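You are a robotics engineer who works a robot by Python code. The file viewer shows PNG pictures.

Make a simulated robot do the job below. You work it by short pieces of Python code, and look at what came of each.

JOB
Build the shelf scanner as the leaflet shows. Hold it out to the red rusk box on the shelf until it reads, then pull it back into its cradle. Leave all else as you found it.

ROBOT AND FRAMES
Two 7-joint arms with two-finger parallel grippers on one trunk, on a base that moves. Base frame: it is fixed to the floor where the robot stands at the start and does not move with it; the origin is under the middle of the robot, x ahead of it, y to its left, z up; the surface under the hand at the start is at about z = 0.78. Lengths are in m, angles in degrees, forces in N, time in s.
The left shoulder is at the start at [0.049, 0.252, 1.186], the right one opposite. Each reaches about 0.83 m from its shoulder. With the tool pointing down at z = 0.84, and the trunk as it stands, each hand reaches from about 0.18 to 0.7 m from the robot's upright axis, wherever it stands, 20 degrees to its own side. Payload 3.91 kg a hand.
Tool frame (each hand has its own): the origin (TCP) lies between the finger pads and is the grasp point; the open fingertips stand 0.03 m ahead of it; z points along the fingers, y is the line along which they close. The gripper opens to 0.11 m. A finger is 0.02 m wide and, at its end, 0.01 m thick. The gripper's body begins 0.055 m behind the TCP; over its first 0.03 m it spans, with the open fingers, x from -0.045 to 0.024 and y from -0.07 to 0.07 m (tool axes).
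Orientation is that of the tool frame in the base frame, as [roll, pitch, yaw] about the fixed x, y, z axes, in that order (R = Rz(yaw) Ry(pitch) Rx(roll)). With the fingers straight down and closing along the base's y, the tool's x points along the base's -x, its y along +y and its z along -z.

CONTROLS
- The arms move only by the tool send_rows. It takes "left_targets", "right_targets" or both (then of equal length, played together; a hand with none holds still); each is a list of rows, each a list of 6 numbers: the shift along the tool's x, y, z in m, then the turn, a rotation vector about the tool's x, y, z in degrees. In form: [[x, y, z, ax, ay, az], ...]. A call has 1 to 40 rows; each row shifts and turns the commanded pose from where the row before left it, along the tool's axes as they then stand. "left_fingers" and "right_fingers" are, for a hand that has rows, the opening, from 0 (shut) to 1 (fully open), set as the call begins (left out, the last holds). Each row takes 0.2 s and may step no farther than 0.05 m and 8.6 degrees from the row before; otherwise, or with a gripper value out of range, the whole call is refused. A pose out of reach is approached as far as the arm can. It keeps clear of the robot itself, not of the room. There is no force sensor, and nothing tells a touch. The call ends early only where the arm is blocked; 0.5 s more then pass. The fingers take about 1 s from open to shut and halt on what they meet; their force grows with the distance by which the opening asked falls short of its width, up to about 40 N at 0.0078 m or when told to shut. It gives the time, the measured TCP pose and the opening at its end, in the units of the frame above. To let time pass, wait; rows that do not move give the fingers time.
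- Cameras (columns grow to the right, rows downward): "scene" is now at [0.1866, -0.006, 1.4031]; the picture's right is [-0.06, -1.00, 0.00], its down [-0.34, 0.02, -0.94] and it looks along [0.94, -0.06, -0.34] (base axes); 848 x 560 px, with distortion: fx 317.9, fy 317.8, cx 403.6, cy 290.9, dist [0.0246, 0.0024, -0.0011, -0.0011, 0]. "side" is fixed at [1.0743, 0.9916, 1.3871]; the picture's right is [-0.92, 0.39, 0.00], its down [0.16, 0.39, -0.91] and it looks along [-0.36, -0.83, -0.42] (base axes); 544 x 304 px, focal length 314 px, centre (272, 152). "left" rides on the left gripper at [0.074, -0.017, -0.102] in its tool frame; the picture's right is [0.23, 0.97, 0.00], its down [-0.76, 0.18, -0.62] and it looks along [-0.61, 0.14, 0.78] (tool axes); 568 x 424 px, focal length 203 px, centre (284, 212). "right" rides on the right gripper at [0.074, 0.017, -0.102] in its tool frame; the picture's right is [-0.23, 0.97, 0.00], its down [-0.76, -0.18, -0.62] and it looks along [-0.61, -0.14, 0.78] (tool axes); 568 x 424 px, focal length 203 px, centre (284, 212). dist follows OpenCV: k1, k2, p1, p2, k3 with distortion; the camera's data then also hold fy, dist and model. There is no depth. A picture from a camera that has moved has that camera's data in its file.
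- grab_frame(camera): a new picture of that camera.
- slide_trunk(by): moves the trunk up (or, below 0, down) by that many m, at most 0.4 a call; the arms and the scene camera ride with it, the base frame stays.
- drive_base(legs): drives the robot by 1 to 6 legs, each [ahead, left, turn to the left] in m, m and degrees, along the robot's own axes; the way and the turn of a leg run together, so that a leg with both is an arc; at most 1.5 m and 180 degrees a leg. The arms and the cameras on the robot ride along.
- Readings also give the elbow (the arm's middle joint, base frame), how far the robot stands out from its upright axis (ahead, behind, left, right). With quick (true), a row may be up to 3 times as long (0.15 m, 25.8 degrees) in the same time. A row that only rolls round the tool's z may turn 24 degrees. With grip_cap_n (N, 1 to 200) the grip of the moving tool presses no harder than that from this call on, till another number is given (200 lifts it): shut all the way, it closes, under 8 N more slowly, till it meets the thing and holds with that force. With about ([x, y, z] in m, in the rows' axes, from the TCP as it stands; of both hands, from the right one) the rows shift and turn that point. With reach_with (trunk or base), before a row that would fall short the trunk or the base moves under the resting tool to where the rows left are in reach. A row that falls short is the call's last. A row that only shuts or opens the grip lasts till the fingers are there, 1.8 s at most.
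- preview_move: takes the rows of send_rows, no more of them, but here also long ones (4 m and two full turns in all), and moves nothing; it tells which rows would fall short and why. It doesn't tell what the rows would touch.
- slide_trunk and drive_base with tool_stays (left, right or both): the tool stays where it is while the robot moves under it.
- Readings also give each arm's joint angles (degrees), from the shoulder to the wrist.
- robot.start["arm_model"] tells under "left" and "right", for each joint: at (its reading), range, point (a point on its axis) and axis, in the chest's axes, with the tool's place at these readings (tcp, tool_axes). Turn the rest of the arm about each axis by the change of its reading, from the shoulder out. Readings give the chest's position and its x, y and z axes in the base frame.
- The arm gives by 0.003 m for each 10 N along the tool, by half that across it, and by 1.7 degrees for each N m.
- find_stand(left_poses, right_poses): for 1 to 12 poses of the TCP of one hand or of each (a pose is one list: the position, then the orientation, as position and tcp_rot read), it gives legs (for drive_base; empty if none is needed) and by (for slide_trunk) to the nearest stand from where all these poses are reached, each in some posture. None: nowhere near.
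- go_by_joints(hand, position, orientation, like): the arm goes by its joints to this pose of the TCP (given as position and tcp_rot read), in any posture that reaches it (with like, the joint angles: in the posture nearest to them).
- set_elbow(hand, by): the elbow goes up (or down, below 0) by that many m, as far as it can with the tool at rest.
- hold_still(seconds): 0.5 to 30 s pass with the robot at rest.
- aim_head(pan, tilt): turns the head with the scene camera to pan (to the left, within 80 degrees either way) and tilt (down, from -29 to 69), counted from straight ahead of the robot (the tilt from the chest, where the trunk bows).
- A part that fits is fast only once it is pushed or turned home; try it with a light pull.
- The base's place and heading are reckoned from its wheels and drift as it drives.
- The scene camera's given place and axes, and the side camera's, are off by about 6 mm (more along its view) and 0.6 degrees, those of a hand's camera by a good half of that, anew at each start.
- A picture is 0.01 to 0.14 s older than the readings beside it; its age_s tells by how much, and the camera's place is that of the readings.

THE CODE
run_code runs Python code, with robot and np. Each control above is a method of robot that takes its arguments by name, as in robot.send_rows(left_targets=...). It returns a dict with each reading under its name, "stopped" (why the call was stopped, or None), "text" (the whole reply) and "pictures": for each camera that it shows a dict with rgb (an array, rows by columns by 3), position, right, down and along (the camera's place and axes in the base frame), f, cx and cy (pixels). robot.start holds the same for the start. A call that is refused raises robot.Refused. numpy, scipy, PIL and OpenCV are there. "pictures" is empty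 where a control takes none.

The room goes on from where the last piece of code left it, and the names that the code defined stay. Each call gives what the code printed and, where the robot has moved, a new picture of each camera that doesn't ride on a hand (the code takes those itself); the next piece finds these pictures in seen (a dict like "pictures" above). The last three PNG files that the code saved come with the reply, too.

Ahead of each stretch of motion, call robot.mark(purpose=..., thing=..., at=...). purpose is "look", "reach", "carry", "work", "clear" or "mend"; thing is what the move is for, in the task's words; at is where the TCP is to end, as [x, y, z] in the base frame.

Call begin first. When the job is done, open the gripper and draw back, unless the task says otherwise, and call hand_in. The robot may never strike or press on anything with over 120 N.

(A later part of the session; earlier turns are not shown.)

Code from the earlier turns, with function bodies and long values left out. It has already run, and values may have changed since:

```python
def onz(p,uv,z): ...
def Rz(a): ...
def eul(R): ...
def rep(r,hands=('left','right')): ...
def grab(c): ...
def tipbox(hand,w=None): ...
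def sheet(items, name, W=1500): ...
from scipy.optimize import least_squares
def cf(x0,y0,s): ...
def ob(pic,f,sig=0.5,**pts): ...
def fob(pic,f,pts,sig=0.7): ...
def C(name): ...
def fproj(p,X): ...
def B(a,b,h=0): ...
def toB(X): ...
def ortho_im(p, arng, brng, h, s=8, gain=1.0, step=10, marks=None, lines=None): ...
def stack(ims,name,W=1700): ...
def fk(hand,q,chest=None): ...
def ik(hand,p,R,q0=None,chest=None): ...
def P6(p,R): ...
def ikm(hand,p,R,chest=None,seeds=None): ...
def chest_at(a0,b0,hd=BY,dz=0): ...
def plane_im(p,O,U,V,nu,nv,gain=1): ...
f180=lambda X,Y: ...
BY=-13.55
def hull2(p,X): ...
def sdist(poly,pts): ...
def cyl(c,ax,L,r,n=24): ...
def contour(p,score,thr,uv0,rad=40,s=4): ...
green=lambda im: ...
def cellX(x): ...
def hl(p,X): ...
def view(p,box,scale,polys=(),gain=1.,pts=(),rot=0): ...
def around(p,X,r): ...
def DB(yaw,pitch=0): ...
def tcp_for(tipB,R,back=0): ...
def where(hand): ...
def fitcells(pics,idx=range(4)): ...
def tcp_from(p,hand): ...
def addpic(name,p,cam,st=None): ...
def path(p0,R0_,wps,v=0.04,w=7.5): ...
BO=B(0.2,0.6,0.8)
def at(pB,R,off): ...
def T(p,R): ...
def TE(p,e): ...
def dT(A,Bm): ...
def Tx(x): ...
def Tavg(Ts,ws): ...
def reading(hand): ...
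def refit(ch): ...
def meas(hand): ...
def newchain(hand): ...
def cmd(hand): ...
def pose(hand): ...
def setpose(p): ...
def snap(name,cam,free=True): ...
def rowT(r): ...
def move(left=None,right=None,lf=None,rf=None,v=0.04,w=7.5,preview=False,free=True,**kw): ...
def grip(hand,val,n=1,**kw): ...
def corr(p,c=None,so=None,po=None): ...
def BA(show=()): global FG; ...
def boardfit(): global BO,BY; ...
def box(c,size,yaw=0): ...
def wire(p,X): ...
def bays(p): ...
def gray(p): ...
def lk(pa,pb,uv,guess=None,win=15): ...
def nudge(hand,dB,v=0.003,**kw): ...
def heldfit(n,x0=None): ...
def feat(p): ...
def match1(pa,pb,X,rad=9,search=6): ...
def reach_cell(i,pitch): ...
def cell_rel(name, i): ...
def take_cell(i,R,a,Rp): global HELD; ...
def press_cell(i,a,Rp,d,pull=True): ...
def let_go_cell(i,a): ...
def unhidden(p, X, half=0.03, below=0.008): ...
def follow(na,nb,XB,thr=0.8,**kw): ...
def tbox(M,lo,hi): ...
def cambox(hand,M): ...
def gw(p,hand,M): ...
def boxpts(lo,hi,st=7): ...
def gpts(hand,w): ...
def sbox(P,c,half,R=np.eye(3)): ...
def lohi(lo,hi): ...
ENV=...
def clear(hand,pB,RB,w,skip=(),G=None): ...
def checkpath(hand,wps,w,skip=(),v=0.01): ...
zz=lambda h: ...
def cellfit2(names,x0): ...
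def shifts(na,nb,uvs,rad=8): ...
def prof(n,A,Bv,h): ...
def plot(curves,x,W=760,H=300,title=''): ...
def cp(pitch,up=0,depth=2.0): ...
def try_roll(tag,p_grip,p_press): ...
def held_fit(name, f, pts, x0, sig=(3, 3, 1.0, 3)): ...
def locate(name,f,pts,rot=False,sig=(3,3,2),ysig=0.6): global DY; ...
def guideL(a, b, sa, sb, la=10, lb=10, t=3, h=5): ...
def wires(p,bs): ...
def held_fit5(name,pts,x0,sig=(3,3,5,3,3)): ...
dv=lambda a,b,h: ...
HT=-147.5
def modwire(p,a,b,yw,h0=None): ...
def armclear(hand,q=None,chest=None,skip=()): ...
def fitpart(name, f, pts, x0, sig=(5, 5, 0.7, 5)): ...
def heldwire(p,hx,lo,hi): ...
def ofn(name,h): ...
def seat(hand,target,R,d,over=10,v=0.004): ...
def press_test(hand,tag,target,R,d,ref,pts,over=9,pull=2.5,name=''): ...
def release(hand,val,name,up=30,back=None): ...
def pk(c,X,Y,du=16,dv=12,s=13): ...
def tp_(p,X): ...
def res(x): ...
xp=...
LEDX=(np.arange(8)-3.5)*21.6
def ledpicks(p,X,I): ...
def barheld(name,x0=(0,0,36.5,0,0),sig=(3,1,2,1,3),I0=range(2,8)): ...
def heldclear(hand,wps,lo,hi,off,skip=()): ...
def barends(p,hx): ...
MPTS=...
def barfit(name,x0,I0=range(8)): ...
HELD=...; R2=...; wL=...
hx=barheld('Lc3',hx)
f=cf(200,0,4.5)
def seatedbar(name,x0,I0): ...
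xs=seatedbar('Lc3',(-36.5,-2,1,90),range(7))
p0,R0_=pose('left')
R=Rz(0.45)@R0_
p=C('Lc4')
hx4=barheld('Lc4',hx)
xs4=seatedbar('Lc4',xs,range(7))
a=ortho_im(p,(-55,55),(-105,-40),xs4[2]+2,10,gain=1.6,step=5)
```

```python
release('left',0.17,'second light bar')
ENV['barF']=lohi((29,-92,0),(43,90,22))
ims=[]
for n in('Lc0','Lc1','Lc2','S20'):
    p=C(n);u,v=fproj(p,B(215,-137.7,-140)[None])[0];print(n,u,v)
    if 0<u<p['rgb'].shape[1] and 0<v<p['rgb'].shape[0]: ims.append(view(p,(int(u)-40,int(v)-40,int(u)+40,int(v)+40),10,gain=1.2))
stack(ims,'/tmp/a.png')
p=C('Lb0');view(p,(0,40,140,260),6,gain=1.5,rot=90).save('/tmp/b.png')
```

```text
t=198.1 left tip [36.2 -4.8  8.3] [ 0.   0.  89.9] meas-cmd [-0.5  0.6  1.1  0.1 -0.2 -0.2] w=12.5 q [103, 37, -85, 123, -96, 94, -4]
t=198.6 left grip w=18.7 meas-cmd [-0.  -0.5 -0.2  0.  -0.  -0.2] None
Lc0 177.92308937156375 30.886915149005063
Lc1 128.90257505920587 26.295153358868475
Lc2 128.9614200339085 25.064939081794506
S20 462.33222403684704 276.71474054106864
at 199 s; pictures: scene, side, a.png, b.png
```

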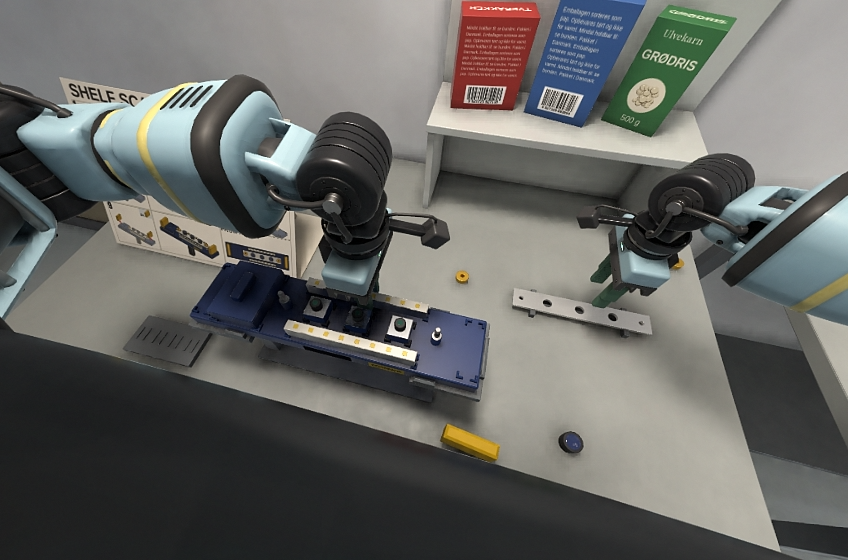

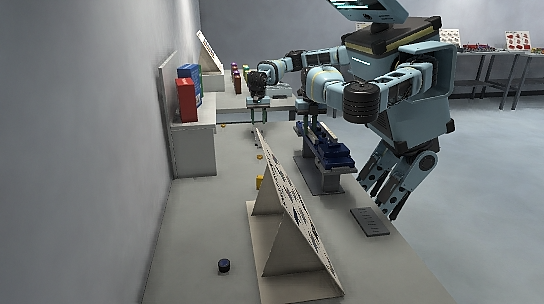

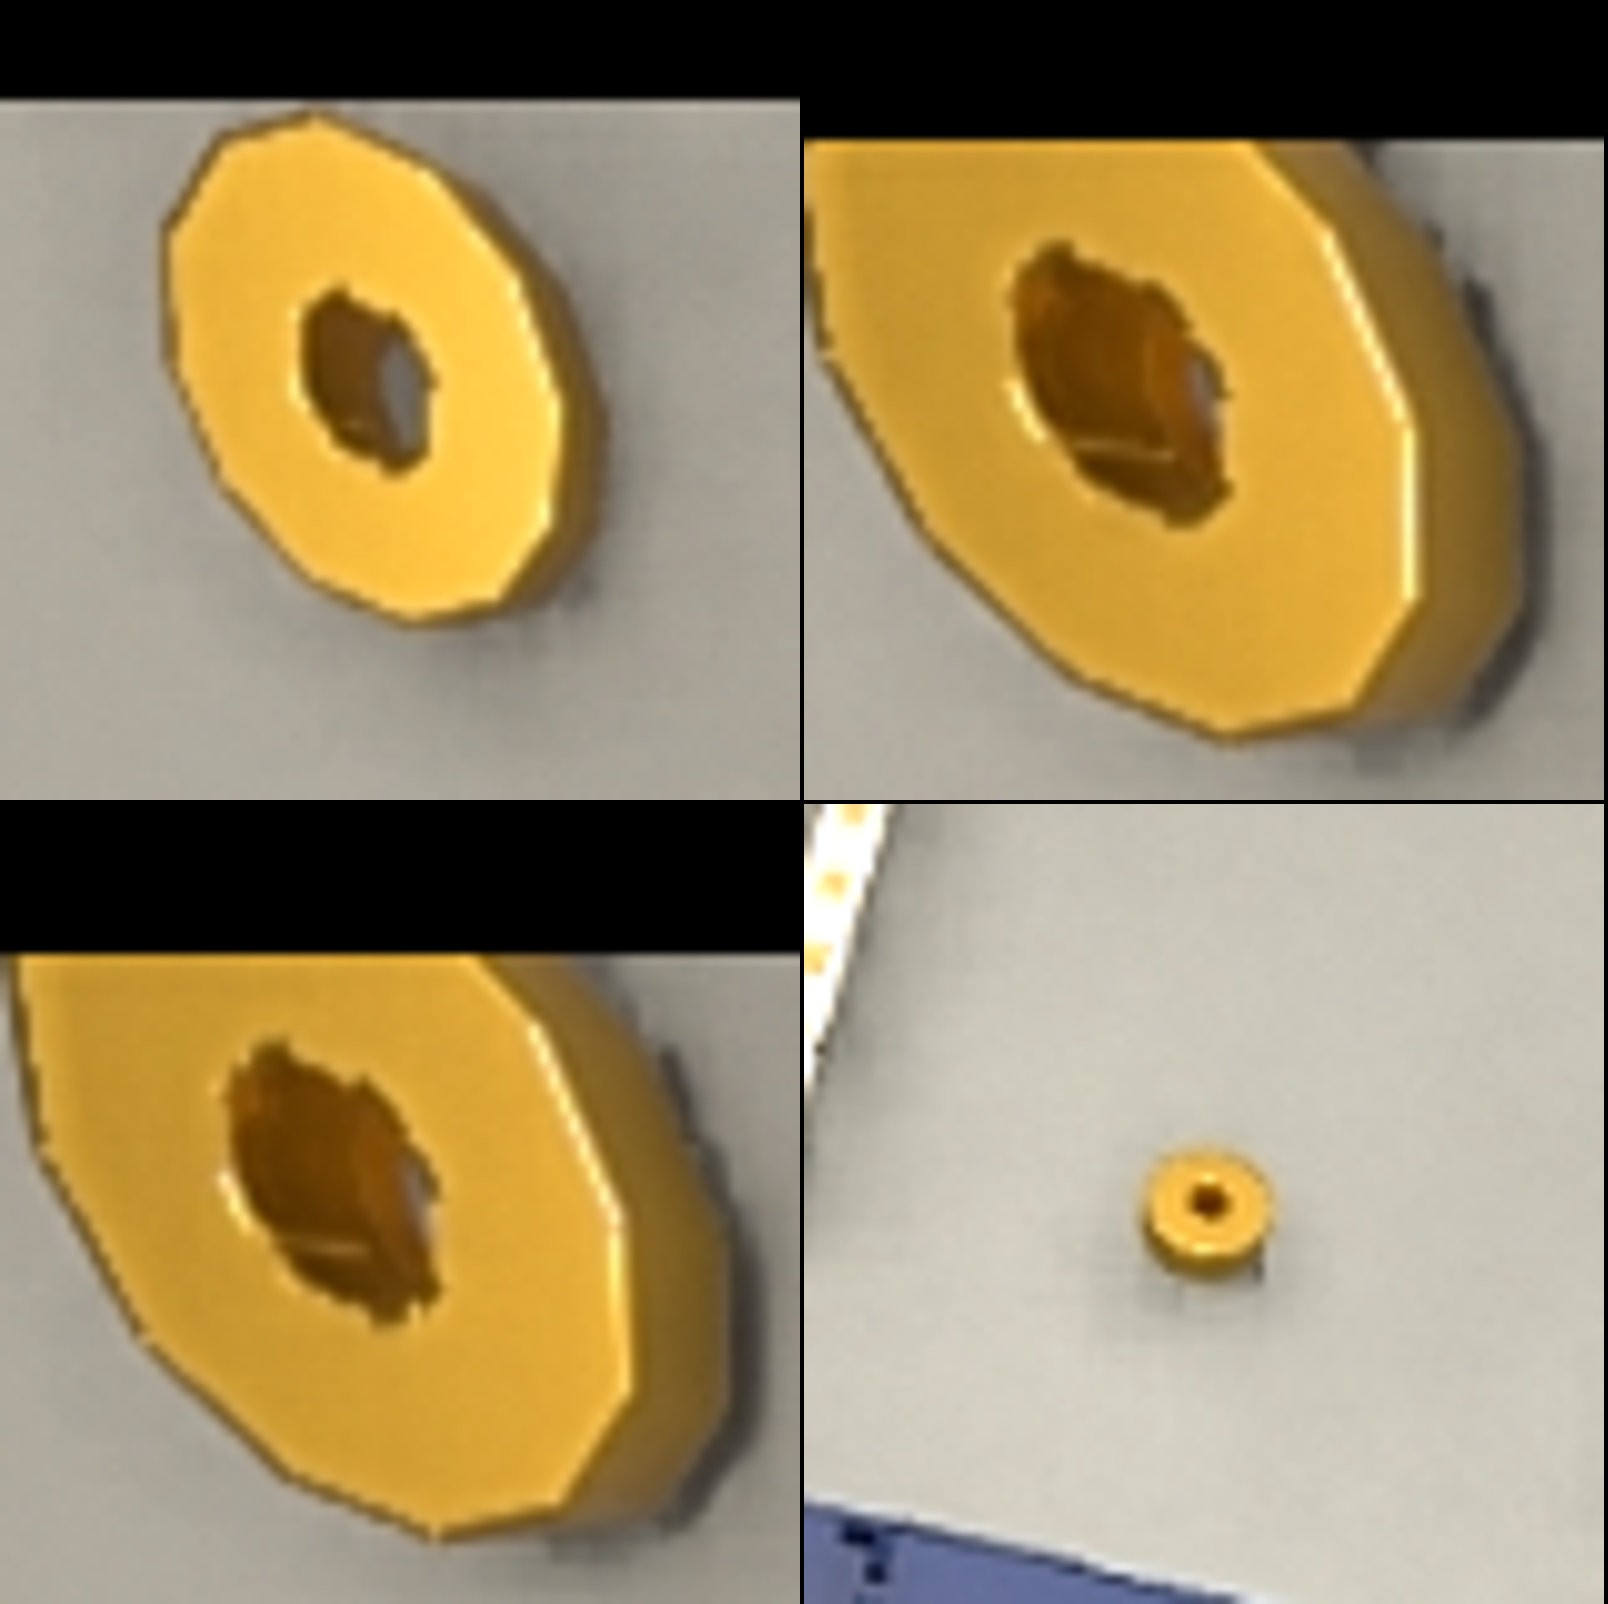

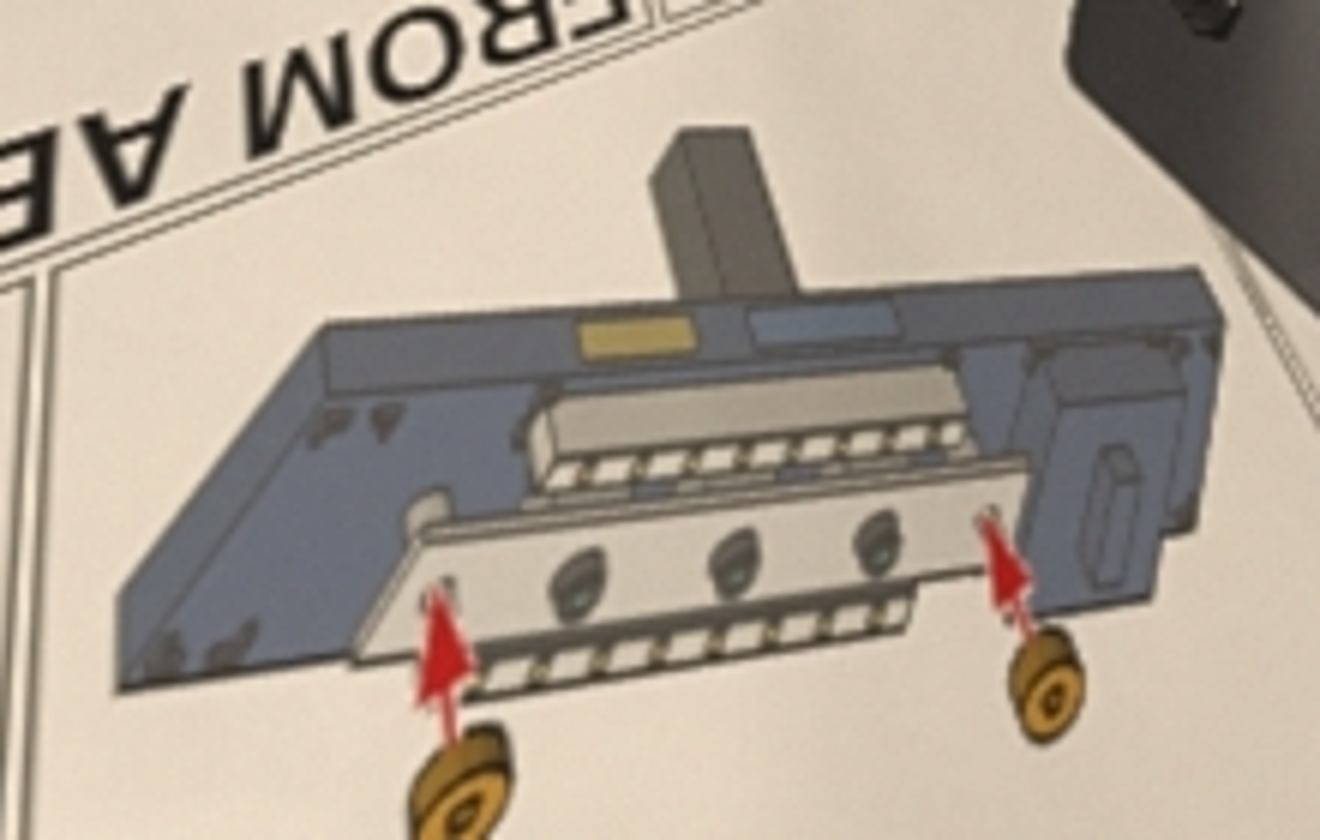

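```python
V0=np.array([cf(137,-10,10)(*v) for v in [(316,112),(435,175),(520,282),(562,400),(550,523),(500,603),(415,626),(312,577),(218,480),(170,360),(165,238),(222,135)]])
V1=np.array([cf(88,-14,10)(v[0]-804,v[1]) for v in [(1332,235),(1416,427),(1418,598),(1353,712),(1230,742),(1070,680),(922,535),(820,352)]])
p0,p1=C('Lc0'),C('Lc1')
Q=np.array([toB(onz(p0,v,B(0,0,-135.6)[2])) for v in V0]);c=Q.mean(0);an=np.degrees(np.arctan2(*(Q-c)[:,1::-1].T));print(np.round(c,1),np.round(np.linalg.norm(Q-c,axis=1),1),np.round(an))
Q1=np.array([toB(onz(p1,v,B(0,0,-135.6)[2])) for v in V1]);print(np.round(Q1-Q[2:10],1))
sg=np.sign(((an[1]-an[0]+180)%360)-180)
def nv(x,idx): return np.array([B(x[0]+x[3]*np.cos(np.radians(x[4]+sg*30*i)),x[1]+x[3]*np.sin(np.radians(x[4]+sg*30*i)),x[2]) for i in idx])
s=least_squares(lambda x:np.r_[(fproj(p0,nv(x,range(12)))-V0).ravel(),(fproj(p1,nv(x,range(2,10)))-V1).ravel()],[*c,13,an[0]]);print(np.round(s.x,2),np.std(s.fun))
# bottom edge seen in Lc1: vertices 3,4
for i,uv in((3,(1520,445)),(4,(1520,598))):
    X=toB(nv(s.x,[i])[0]);u=cf(88,-14,10)(uv[0]-804,uv[1]);r=least_squares(lambda h:fproj(p1,B(X[0],X[1],h[0])[None])[0]-u,[-147]);print(r.x,r.fun)
NUT1=s.x
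```

```text
[ 214.1 -138.7 -135.6] [13.4 13.1 13.3 13.4 13.1 13.3 13.4 13.  13.5 13.4 13.4 13.4] [-172.  155.  126.   99.   68.   38.    9.  -23.  -55.  -82. -110. -143.]
[[ 1.  -0.6  0. ]
 [ 1.5 -0.5  0. ]
 [ 1.1 -0.4  0. ]
 [ 1.1 -0.6  0. ]
 [ 1.1 -0.7  0. ]
 [ 1.5 -0.9  0. ]
 [ 1.2 -0.5  0. ]
 [ 1.1 -0.8  0. ]]
[ 214.56 -137.85 -133.29   13.27 -172.96] 0.8345883872698856
[-143.4353] [ 0.1625 -1.0568]
[-143.3029] [ 0.0008 -0.0347]
at 199 s; pictures: none, as the robot has not moved
```

```python
R=pose('left')[1];p0=where('left')[0];R2=DB(172.5)
wL=[(tcp_for((p0[0]+0.5,p0[1],42),R),R,0.018),(tcp_for((90,-40,45),DB(110)),DB(110)),(tcp_for((185,-115,-30),DB(155)),DB(155)),(tcp_for((214.3,-139,HT+50),R2),R2)]
checkpath('left',wL,19,skip=('barF',))
q,e=ik('left',tcp_for((214.3,-139,HT+3),R2),R2,[100,5,-88,50,-96,80,30]);print(np.round(q),round(e,2),armclear('left',q))
r=move(left=wL+[(tcp_for((214.3,-139,HT+3),R2),R2)],preview=True,w=8.4)
if 'every row' in r['text']:
    robot.mark(purpose='reach',thing='nut',at=tcp_for((214.3,-139,HT+3),R2).tolist())
    move(left=wL,w=8.4)
    snap('Lu0','left');p=C('Lu0');print(armclear('left'))
    def nutwire(p,c,ph,r=13.45,H=10.5):
        an=np.radians(ph+30*np.arange(13));return [fproj(p,np.array([B(c[0]+r*np.cos(a),c[1]+r*np.sin(a),c[2]+h) for a in an])) for h in(0,H)]
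    u,v=fproj(p,B(214,-139,-140)[None])[0].astype(int);bx=(u-30,v-30,u+30,v+30);print(bx)
    stack([view(p,bx,14,polys=nutwire(p,(214.3,-139,HT),7.5),gain=1.3),view(p,bx,14,gain=1.3)],'/tmp/a.png')
```

```text
least room 1.9 m0 tip row 0 of 14 [1, 9, 22, 38, 41, 45, 54, 61, 74, 90, 95, 92, 81, 71]
[  95.   -1.  -96.   52. -100.   76.   48.] 0.0 (56, 'postL', 21, array([ 20.,  87., 156.]), array([ 214., -139.,   74.]))
16 rows: every row is in reach
t=201.9 left tip [ 214.3 -139.   -97.5] [ -0.   -0.  172.5] meas-cmd [ 2.3  1.   0.1  0.2  0.1 -0.2] w=18.7 q [96, 1, -87, 57, -105, 84, 49]
(64, 'postL', 21, array([ 24.,  98., 165.]), array([ 217., -139.,  123.]))
(np.int64(253), np.int64(127), np.int64(313), np.int64(187))
at 202 s; pictures: scene, side, a.png
```

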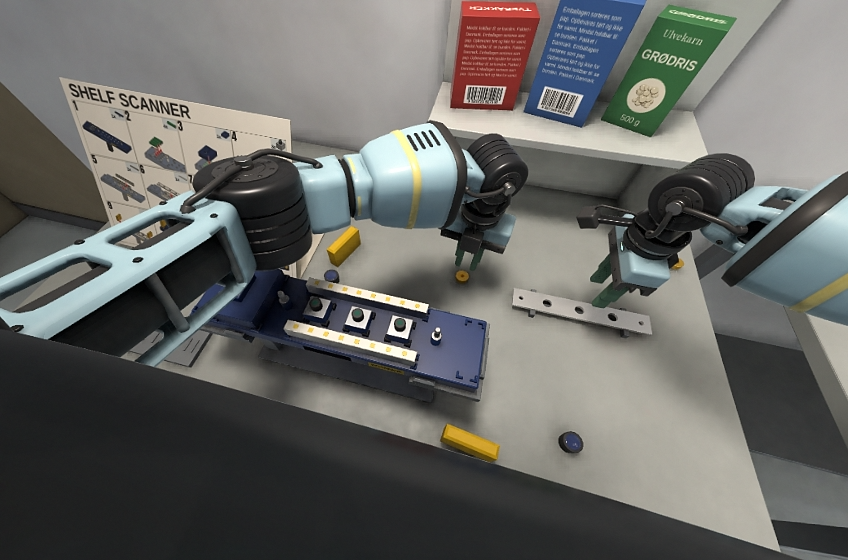

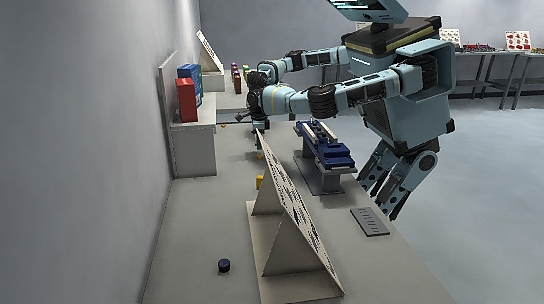

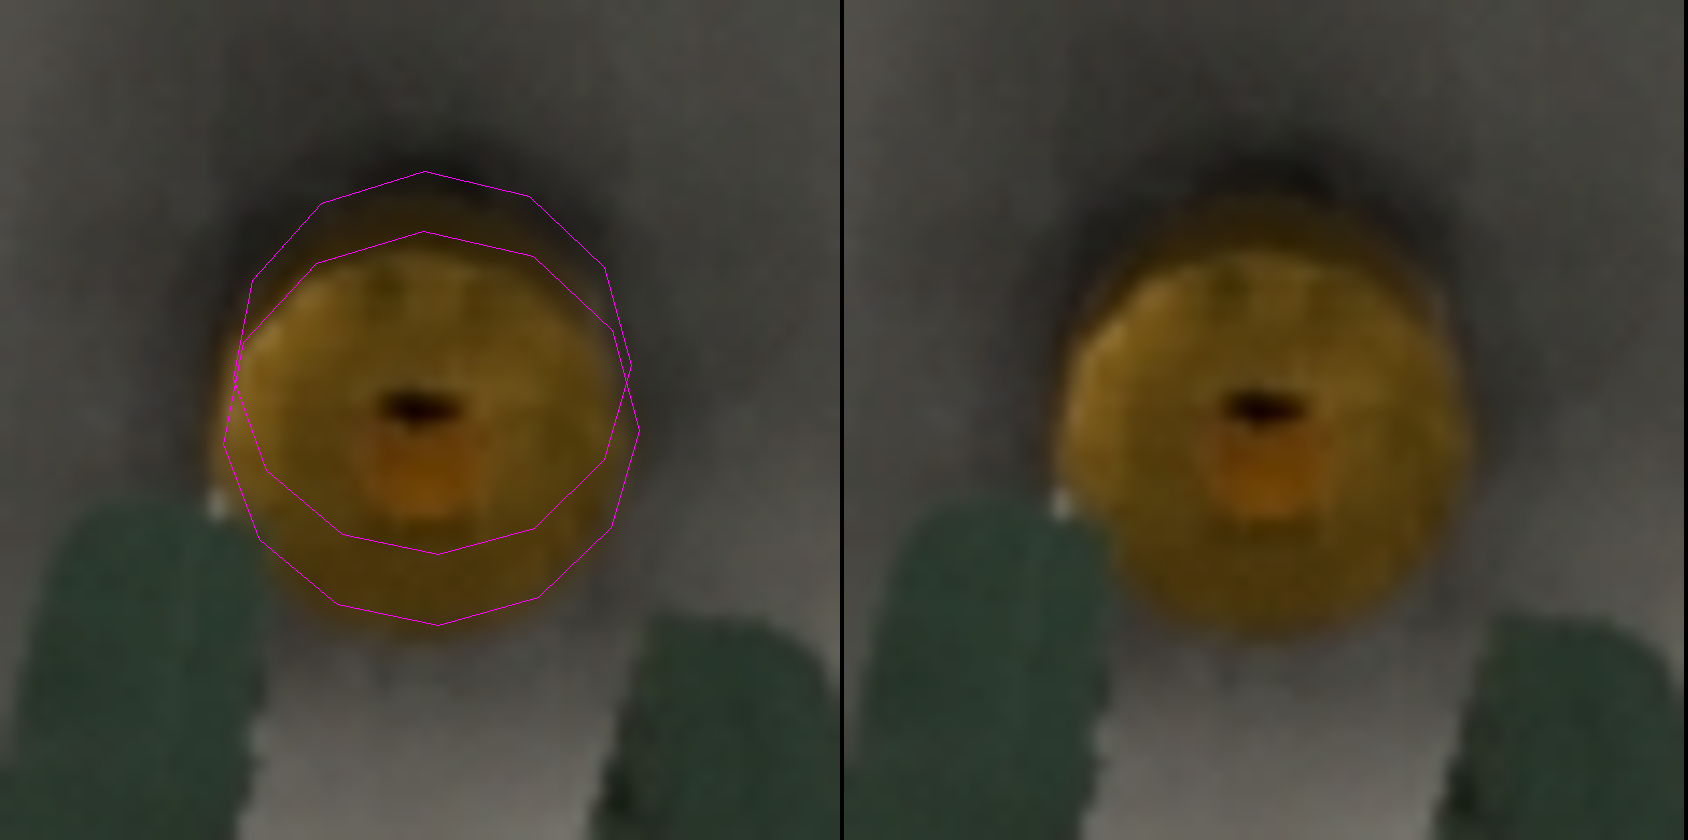

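```python
from scipy.spatial import ConvexHull
from scipy.ndimage import map_coordinates
def silfit(p,model,x0,sig,score,reject=None,rng=3.0,iters=3,minc=0.1,vis=False):
    # model(x)-> 3D points (base, m) of a convex body; edges of the silhouette are sought in score image
    S=score(p['rgb'].astype(float));x=np.array(x0,float);x0=x.copy();RJ=reject(p['rgb'].astype(float)).astype(float) if reject else None
    for it in range(iters):
        uv=fproj(p,model(x));H=ConvexHull(uv).vertices;obs=[]
        for i,j in zip(H,np.roll(H,-1)):
            e=uv[j]-uv[i];L=np.linalg.norm(e);n=np.array([e[1],-e[0]])/L
            if (uv[i]-uv[H].mean(0))@n<0: n=-n
            k=max(1,int(round(L/2)))
            for t in (np.arange(k)+.5)/k:
                c=uv[i]+t*e;ss=np.linspace(-rng,rng,25);P=c+ss[:,None]*n
                if P.min()<1 or P[:,0].max()>S.shape[1]-1 or P[:,1].max()>S.shape[0]-1: continue
                if RJ is not None and map_coordinates(RJ,[P[:,1]-.5,P[:,0]-.5],order=1).max()>0.3: continue
                pr=map_coordinates(S,[P[:,1]-.5,P[:,0]-.5],order=1);hi,lo=pr[:4].mean(),pr[-4:].mean()
                if hi-lo<minc: continue
                w=np.clip((pr-lo)/(hi-lo),0,1);s0=-rng+np.trapezoid(w,ss)
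                obs.append((i,j,t,n,c+s0*n))
        I,J,Tt=[np.array([o[k] for o in obs]) for k in range(3)];N=np.array([o[3] for o in obs]);O=np.array([o[4] for o in obs])
        def res(x):
            uv=fproj(p,model(x));return np.r_[((uv[I]+(uv[J]-uv[I])*Tt[:,None]-O)*N).sum(1)/0.4,(x-x0)/sig]
        s=least_squares(res,x,loss='soft_l1');x=s.x
    print('sil',np.round(x,2),len(obs),'rms',np.round(np.sqrt(np.mean(s.fun[:len(obs)]**2))*.4,2))
    return (x,O) if vis else x
yel=lambda c:(c[...,0]-c[...,2])/(c[...,0]+15)
grn=lambda c:(c[...,1]>c[...,0]*1.12+1)&(c[...,1]>c[...,2])
NH=10.5
def nutpts(r=13.45,ph=0,H=None):
    an=np.radians(ph+30*np.arange(12));return np.array([[r*np.cos(a),r*np.sin(a),h] for h in(0,H or NH) for a in an])
def Bs(P): return BO+np.array(P)@Rz(BY).T/1000
x,O=silfit(p,lambda x:Bs(nutpts(x[4],x[3])+x[:3]),(213.5,-139,HT,7.5,13.45),(3,3,0.7,3,0.3),yel,grn,vis=True)
d=dT(cmd('left'),T(*p['tcp']))[:3];print(d)
view(p,bx,14,polys=nutwire(p,x[:3],x[3],x[4]),gain=1.5,pts=O).save('/tmp/a.png')
```

```text
sil [ 212.77 -138.18 -147.57    6.34   13.43] 46 rms 0.21
[0.5617 0.2382 0.0356]
at 202 s; pictures: a.png
```

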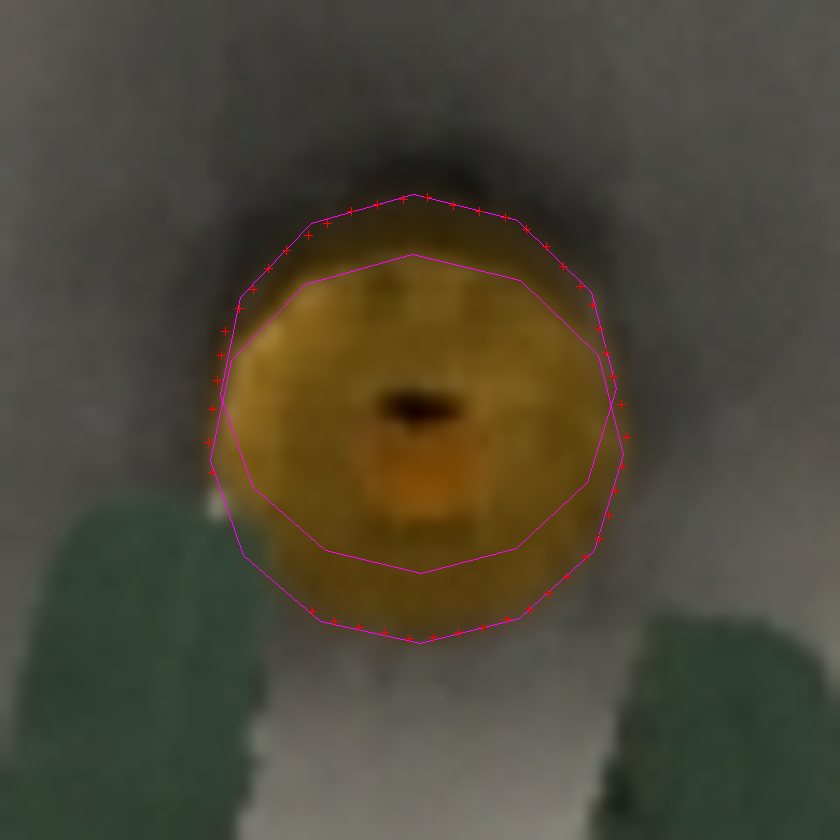

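```python
R=DB(172);tg=np.array([213.0,-138.4,HT+3.3])
move(left=[(tcp_for(tg+[0,0,22],R),R,0.012),(tcp_for(tg,R),R,0.011)],lf=0.36)
snap('Lu1','left')
def nutheld(name,x0=(0,0,31.8,15),sig=(3,2,1,4),vis=False):
    p=C(name);tp,tR=p['tcp']
    m=lambda x:tp+(nutpts(13.45,x[3])*[1,1,-1]+x[:3])@tR.T/1000
    x,O=silfit(p,m,x0,sig,yel,grn,vis=True)
    if vis:
        u,v=fproj(p,m(x)).mean(0).astype(int);uv=fproj(p,m(x))
        view(p,(u-35,v-35,u+35,v+35),12,polys=[uv[[*range(12),0]],uv[[*range(12,24),12]]],gain=1.6,pts=O).save('/tmp/a.png')
    return x
h1=nutheld('Lu1',(0,0,31.8,0),vis=True);print(armclear('left'))
```

```text
t=203.3 left tip [ 213.  -138.4 -144.2] [ -0.  -0. 172.] meas-cmd [ 0.5 -0.6 -0.3  0.2  0.1  0.2] w=39.5 q [92, -1, -89, 52, -107, 79, 46]
sil [ 0.26 -1.08 31.48  2.17] 60 rms 0.22
(42, 'postL', 21, array([ 16.,  86., 143.]), array([ 214., -140.,   76.]))
at 203 s; pictures: scene, side, a.png
```

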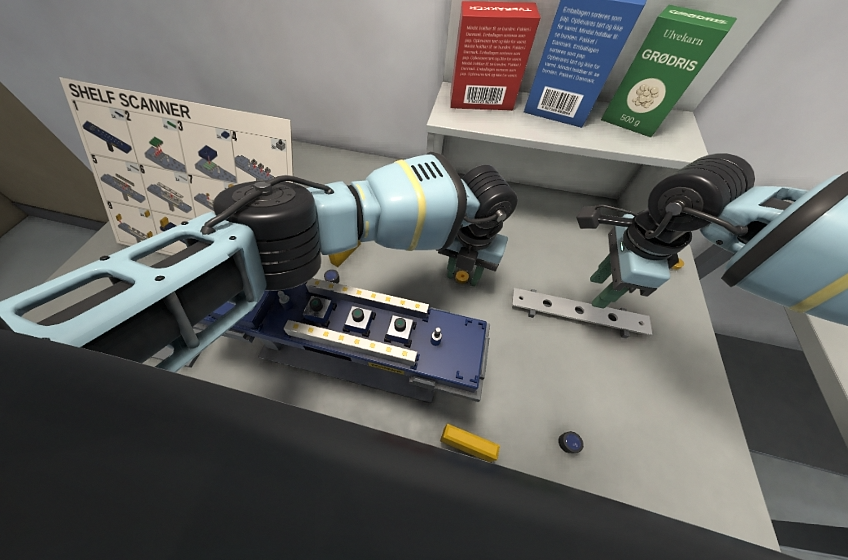

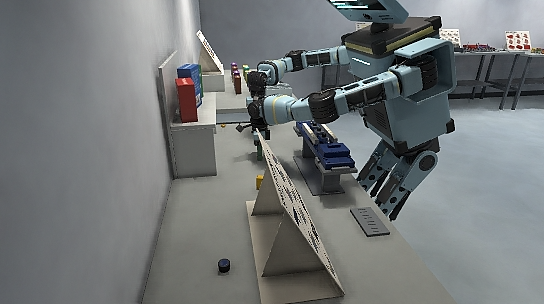

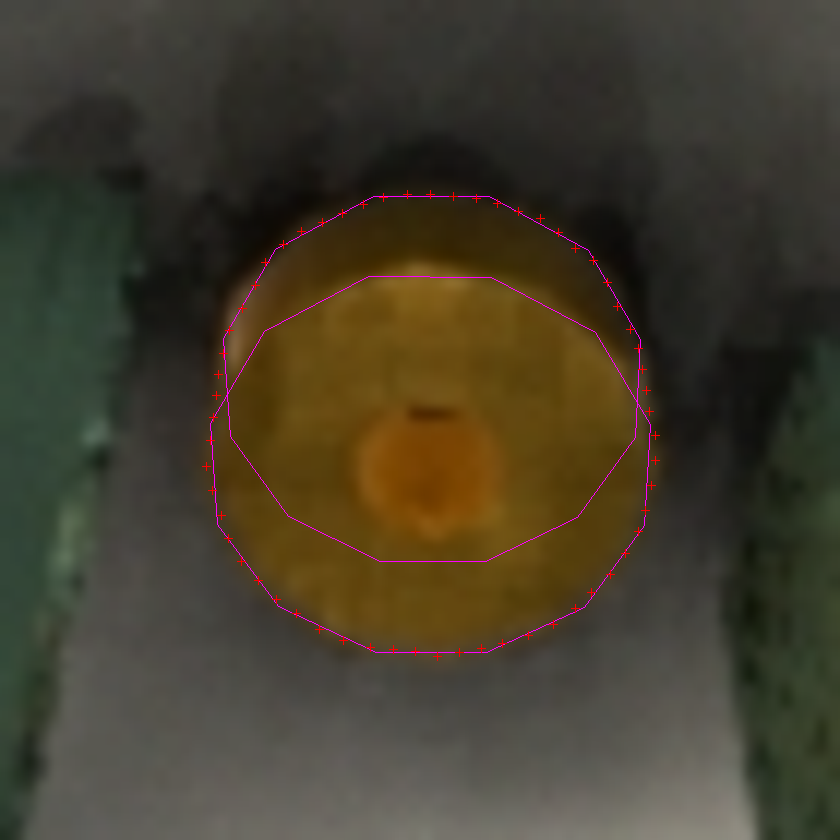

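```python
h1=nutheld('Lu1',(0,0,31.8,15))
grip('left',0.0);snap('Lu2','left',False);hn=nutheld('Lu2',(0,0,31.8,15),vis=True)
HELDL=hn[:3]/1000
R=pose('left')[1];R2=DB(200)
wL=[(tcp_for((212,-135,HT+60),R),R,0.03),(tcp_for((165,-60,20),DB(176)),DB(176)),(tcp_for((90,80,80),DB(184)),DB(184)),(tcp_for((20,250,85),DB(195)),DB(195)),(tcp_for((0,330,80),R2),R2)]
checkpath('left',wL,26)
q,e=ik('left',*wL[-1][:2],[100,60,-88,120,-96,80,60]);print(np.round(q),round(e,2),armclear('left',q))
move(left=wL,preview=True)
```

```text
sil [ 0.49 -1.17 31.14 15.13] 61 rms 0.13
t=203.8 left grip w=26.0 meas-cmd [ 0.5  0.6 -0.1  0.2  0.1  0.2] None
sil [ 1.35 -0.37 30.63 15.01] 47 rms 0.25
least room 50.2 rib tip row 13 of 19 [60, 75, 85, 99, 99, 98, 95, 84, 74, 68, 65, 60, 52, 50, 51, 65, 78, 86, 99]
[ 29. 112. -13. 122. -74.  74.  46.] 0.0 (260, 'cells', 11, array([-280.,  434.,  378.]), array([  0., 330., 299.]))
19 rows: every row is in reach
at 204 s; pictures: scene, side, a.png
```

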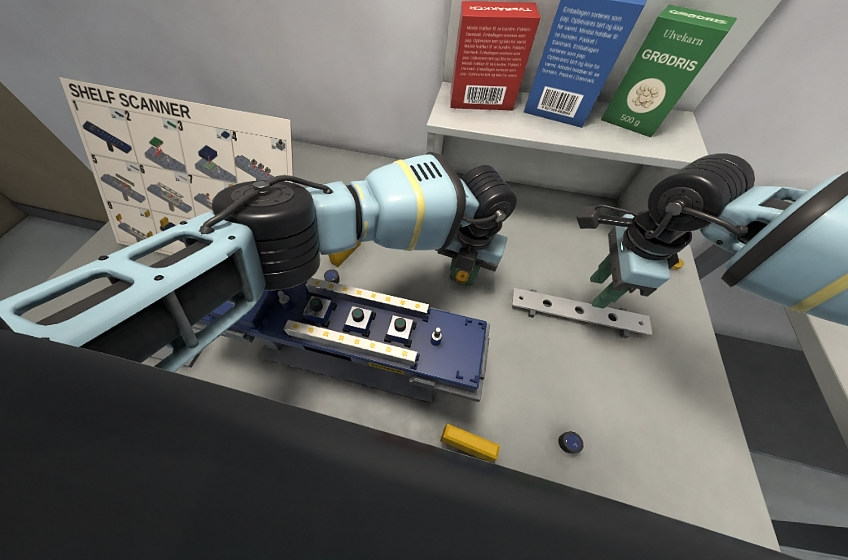

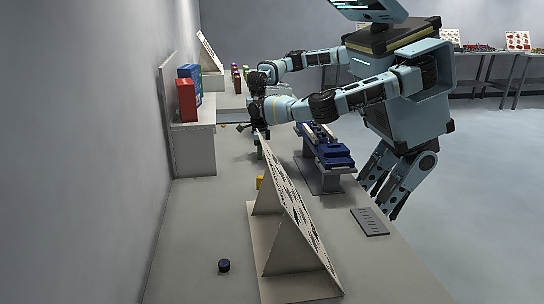

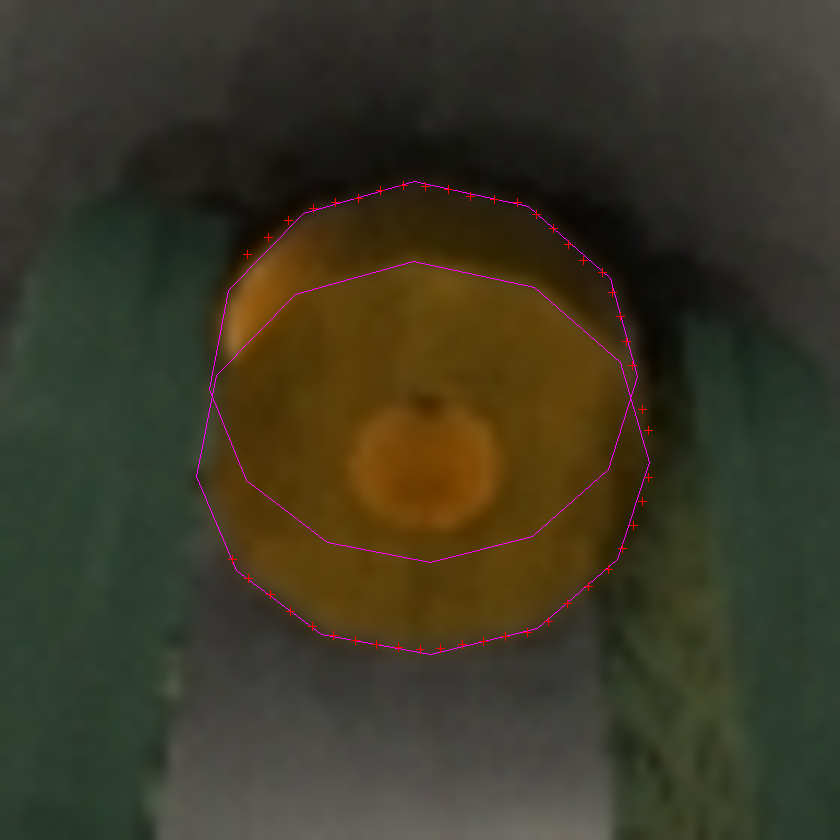

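```python
wL=wL[:2]+[(tcp_for((110,70,65),DB(184)),DB(184)),(tcp_for((70,265,65),R2),R2)]
checkpath('left',wL,26)
robot.mark(purpose='carry',thing='nut',at=wL[-1][0].tolist())
move(left=wL,v=0.045)
snap('Lu3','left');snap('S21','scene');snap('Rp1','right')
p=C('Rp1');view(p,(200,0,380,250),4.5,gain=1.0).save('/tmp/a.png')
view(C('Lu3'),(0,0,568,300),3,gain=1.3).save('/tmp/b.png')
```

```text
least room 49.6 cells tip row 12 of 15 [60, 75, 85, 99, 99, 99, 96, 86, 76, 69, 61, 54, 49, 50, 61]
t=207.4 left tip [ 70. 265.  65.] [   0.    0. -160.] meas-cmd [ 0.8  2.5 -0.7  0.  -0.1  0.1] w=26.0 q [103, 75, -74, 115, -89, 98, 60]
at 207 s; pictures: scene, side, a.png, b.png
```

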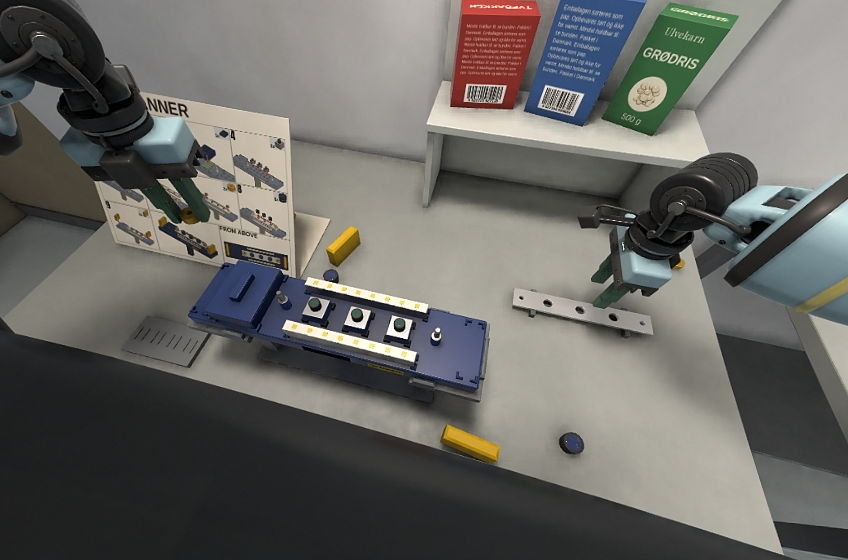

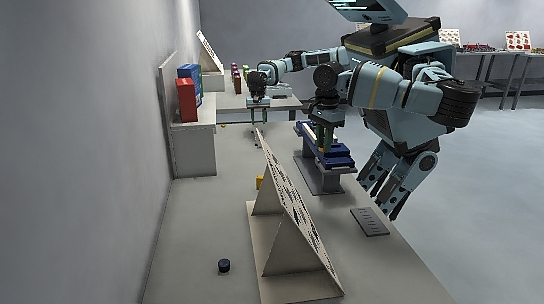

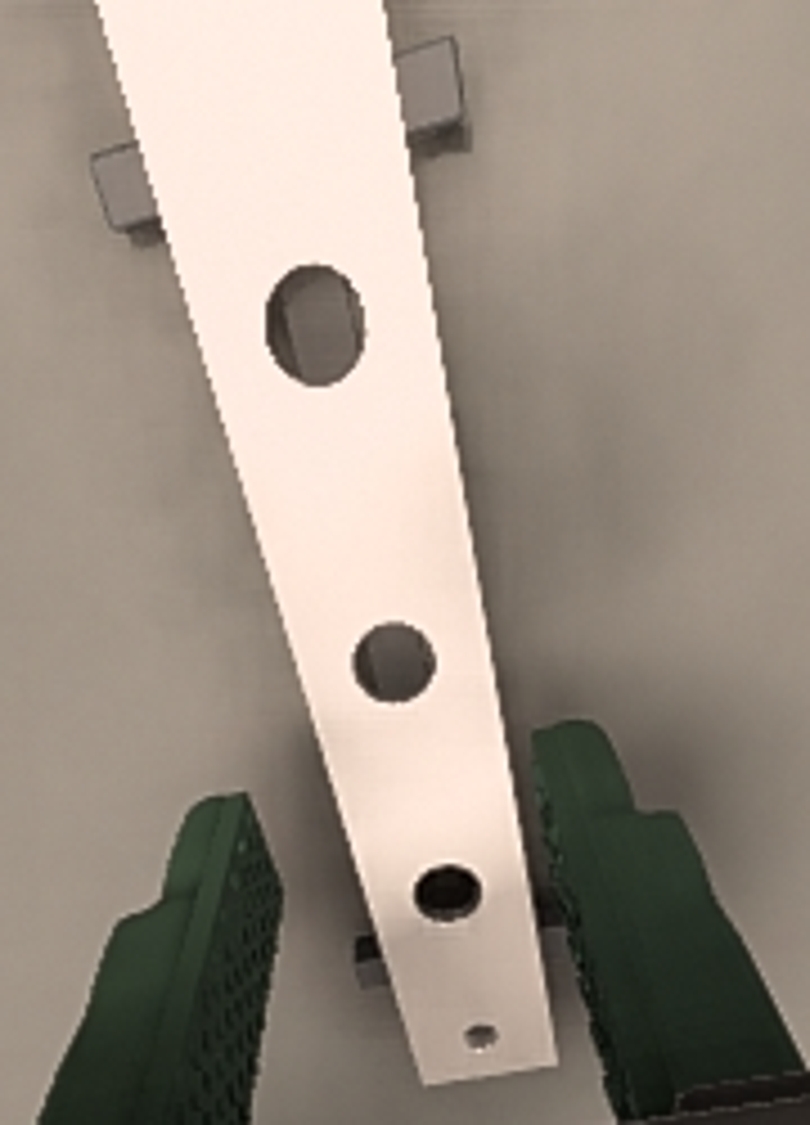

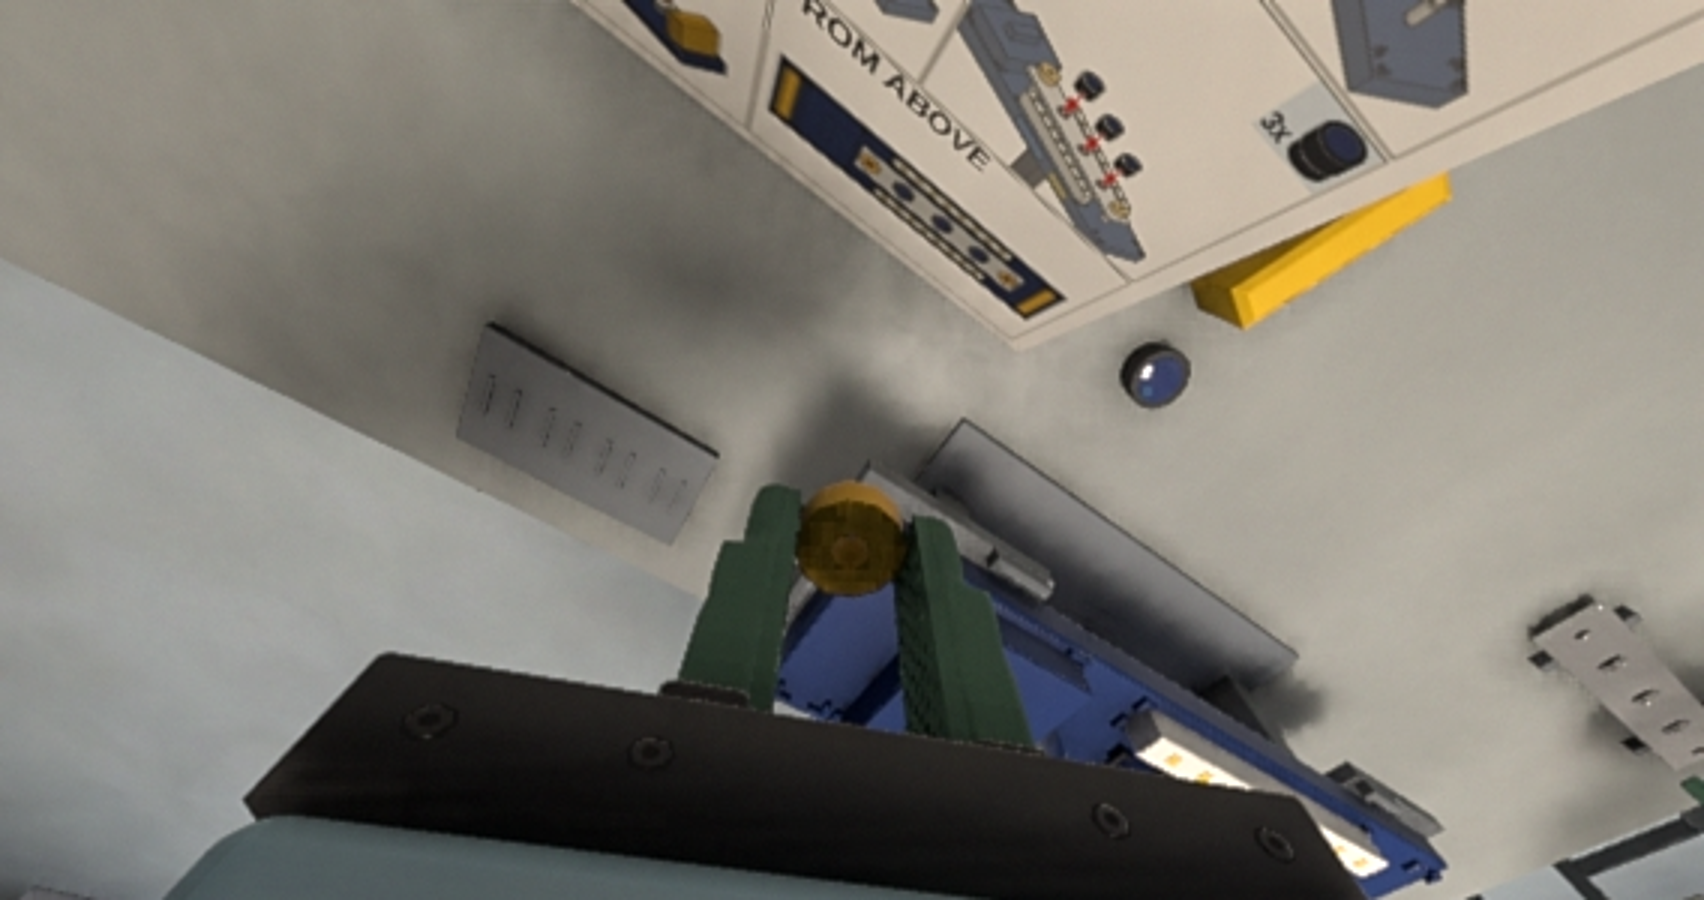

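```python
f=cf(200,0,4.5)
xp,d=fitpart('Rp1',f,{(0,60,0):(316,325),(0,0,0):(394,662),(0,-60,0):(448,892),(0,-110,0):(480,1035),(-20,-126,0):(423,1086),(20,-126,0):(559,1065)},xp,sig=(5,5,2,3))
R=DB(xp[3]-90);tg=xp[:3]+Rz(xp[3])@[0,30,0]+[0,0,-8]-d;print(tg)
wR=[(tcp_for(tg+[0,-8,40],R),R,0.02),(tcp_for(tg+[0,0,18],R),R,0.015),(tcp_for(tg,R),R,0.011)]
robot.mark(purpose='reach',thing='plate',at=wR[-1][0].tolist())
move(right=wR,rf=0.5)
snap('Rp2','right');p=C('Rp2')
def platewire(p,M):
    # M: 4x4 pose of the plate's top centre (m), x along the plate
    P=lambda X:fproj(p,M[:3,3]+np.array(X,float)@M[:3,:3].T/1000)
    an=np.linspace(0,2*np.pi,37);out=[P([(126,20,0),(126,-20,0),(-80,-20,0),(-80,20,0),(126,20,0)])]
    for x,r in((110,4.7),(60,8.7),(0,8.7),(-60,8.7)): out.append(P(np.c_[x+r*np.cos(an),r*np.sin(an),0*an]))
    return out
view(p,(130,0,380,250),4.5,polys=platewire(p,T(B(*xp[:3]),Rz(BY+xp[3]+90)))).save('/tmp/a.png')
```

```text
part [ 189.6 -369.6 -130.3   -0.3] rms 0.22 pic-cmd [-0.1 -0.1 -0.2]
[ 189.7492 -339.5565 -138.106 ]
t=209.0 right tip [ 189.7 -339.6 -138.1] [ -0.   -0.  -90.3] meas-cmd [-0.1 -0.1  0.3 -0.   0.2 -0. ] w=55.1 q [94, 35, -91, 83, -104, 77, -40]
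at 209 s; pictures: scene, side, a.png
```

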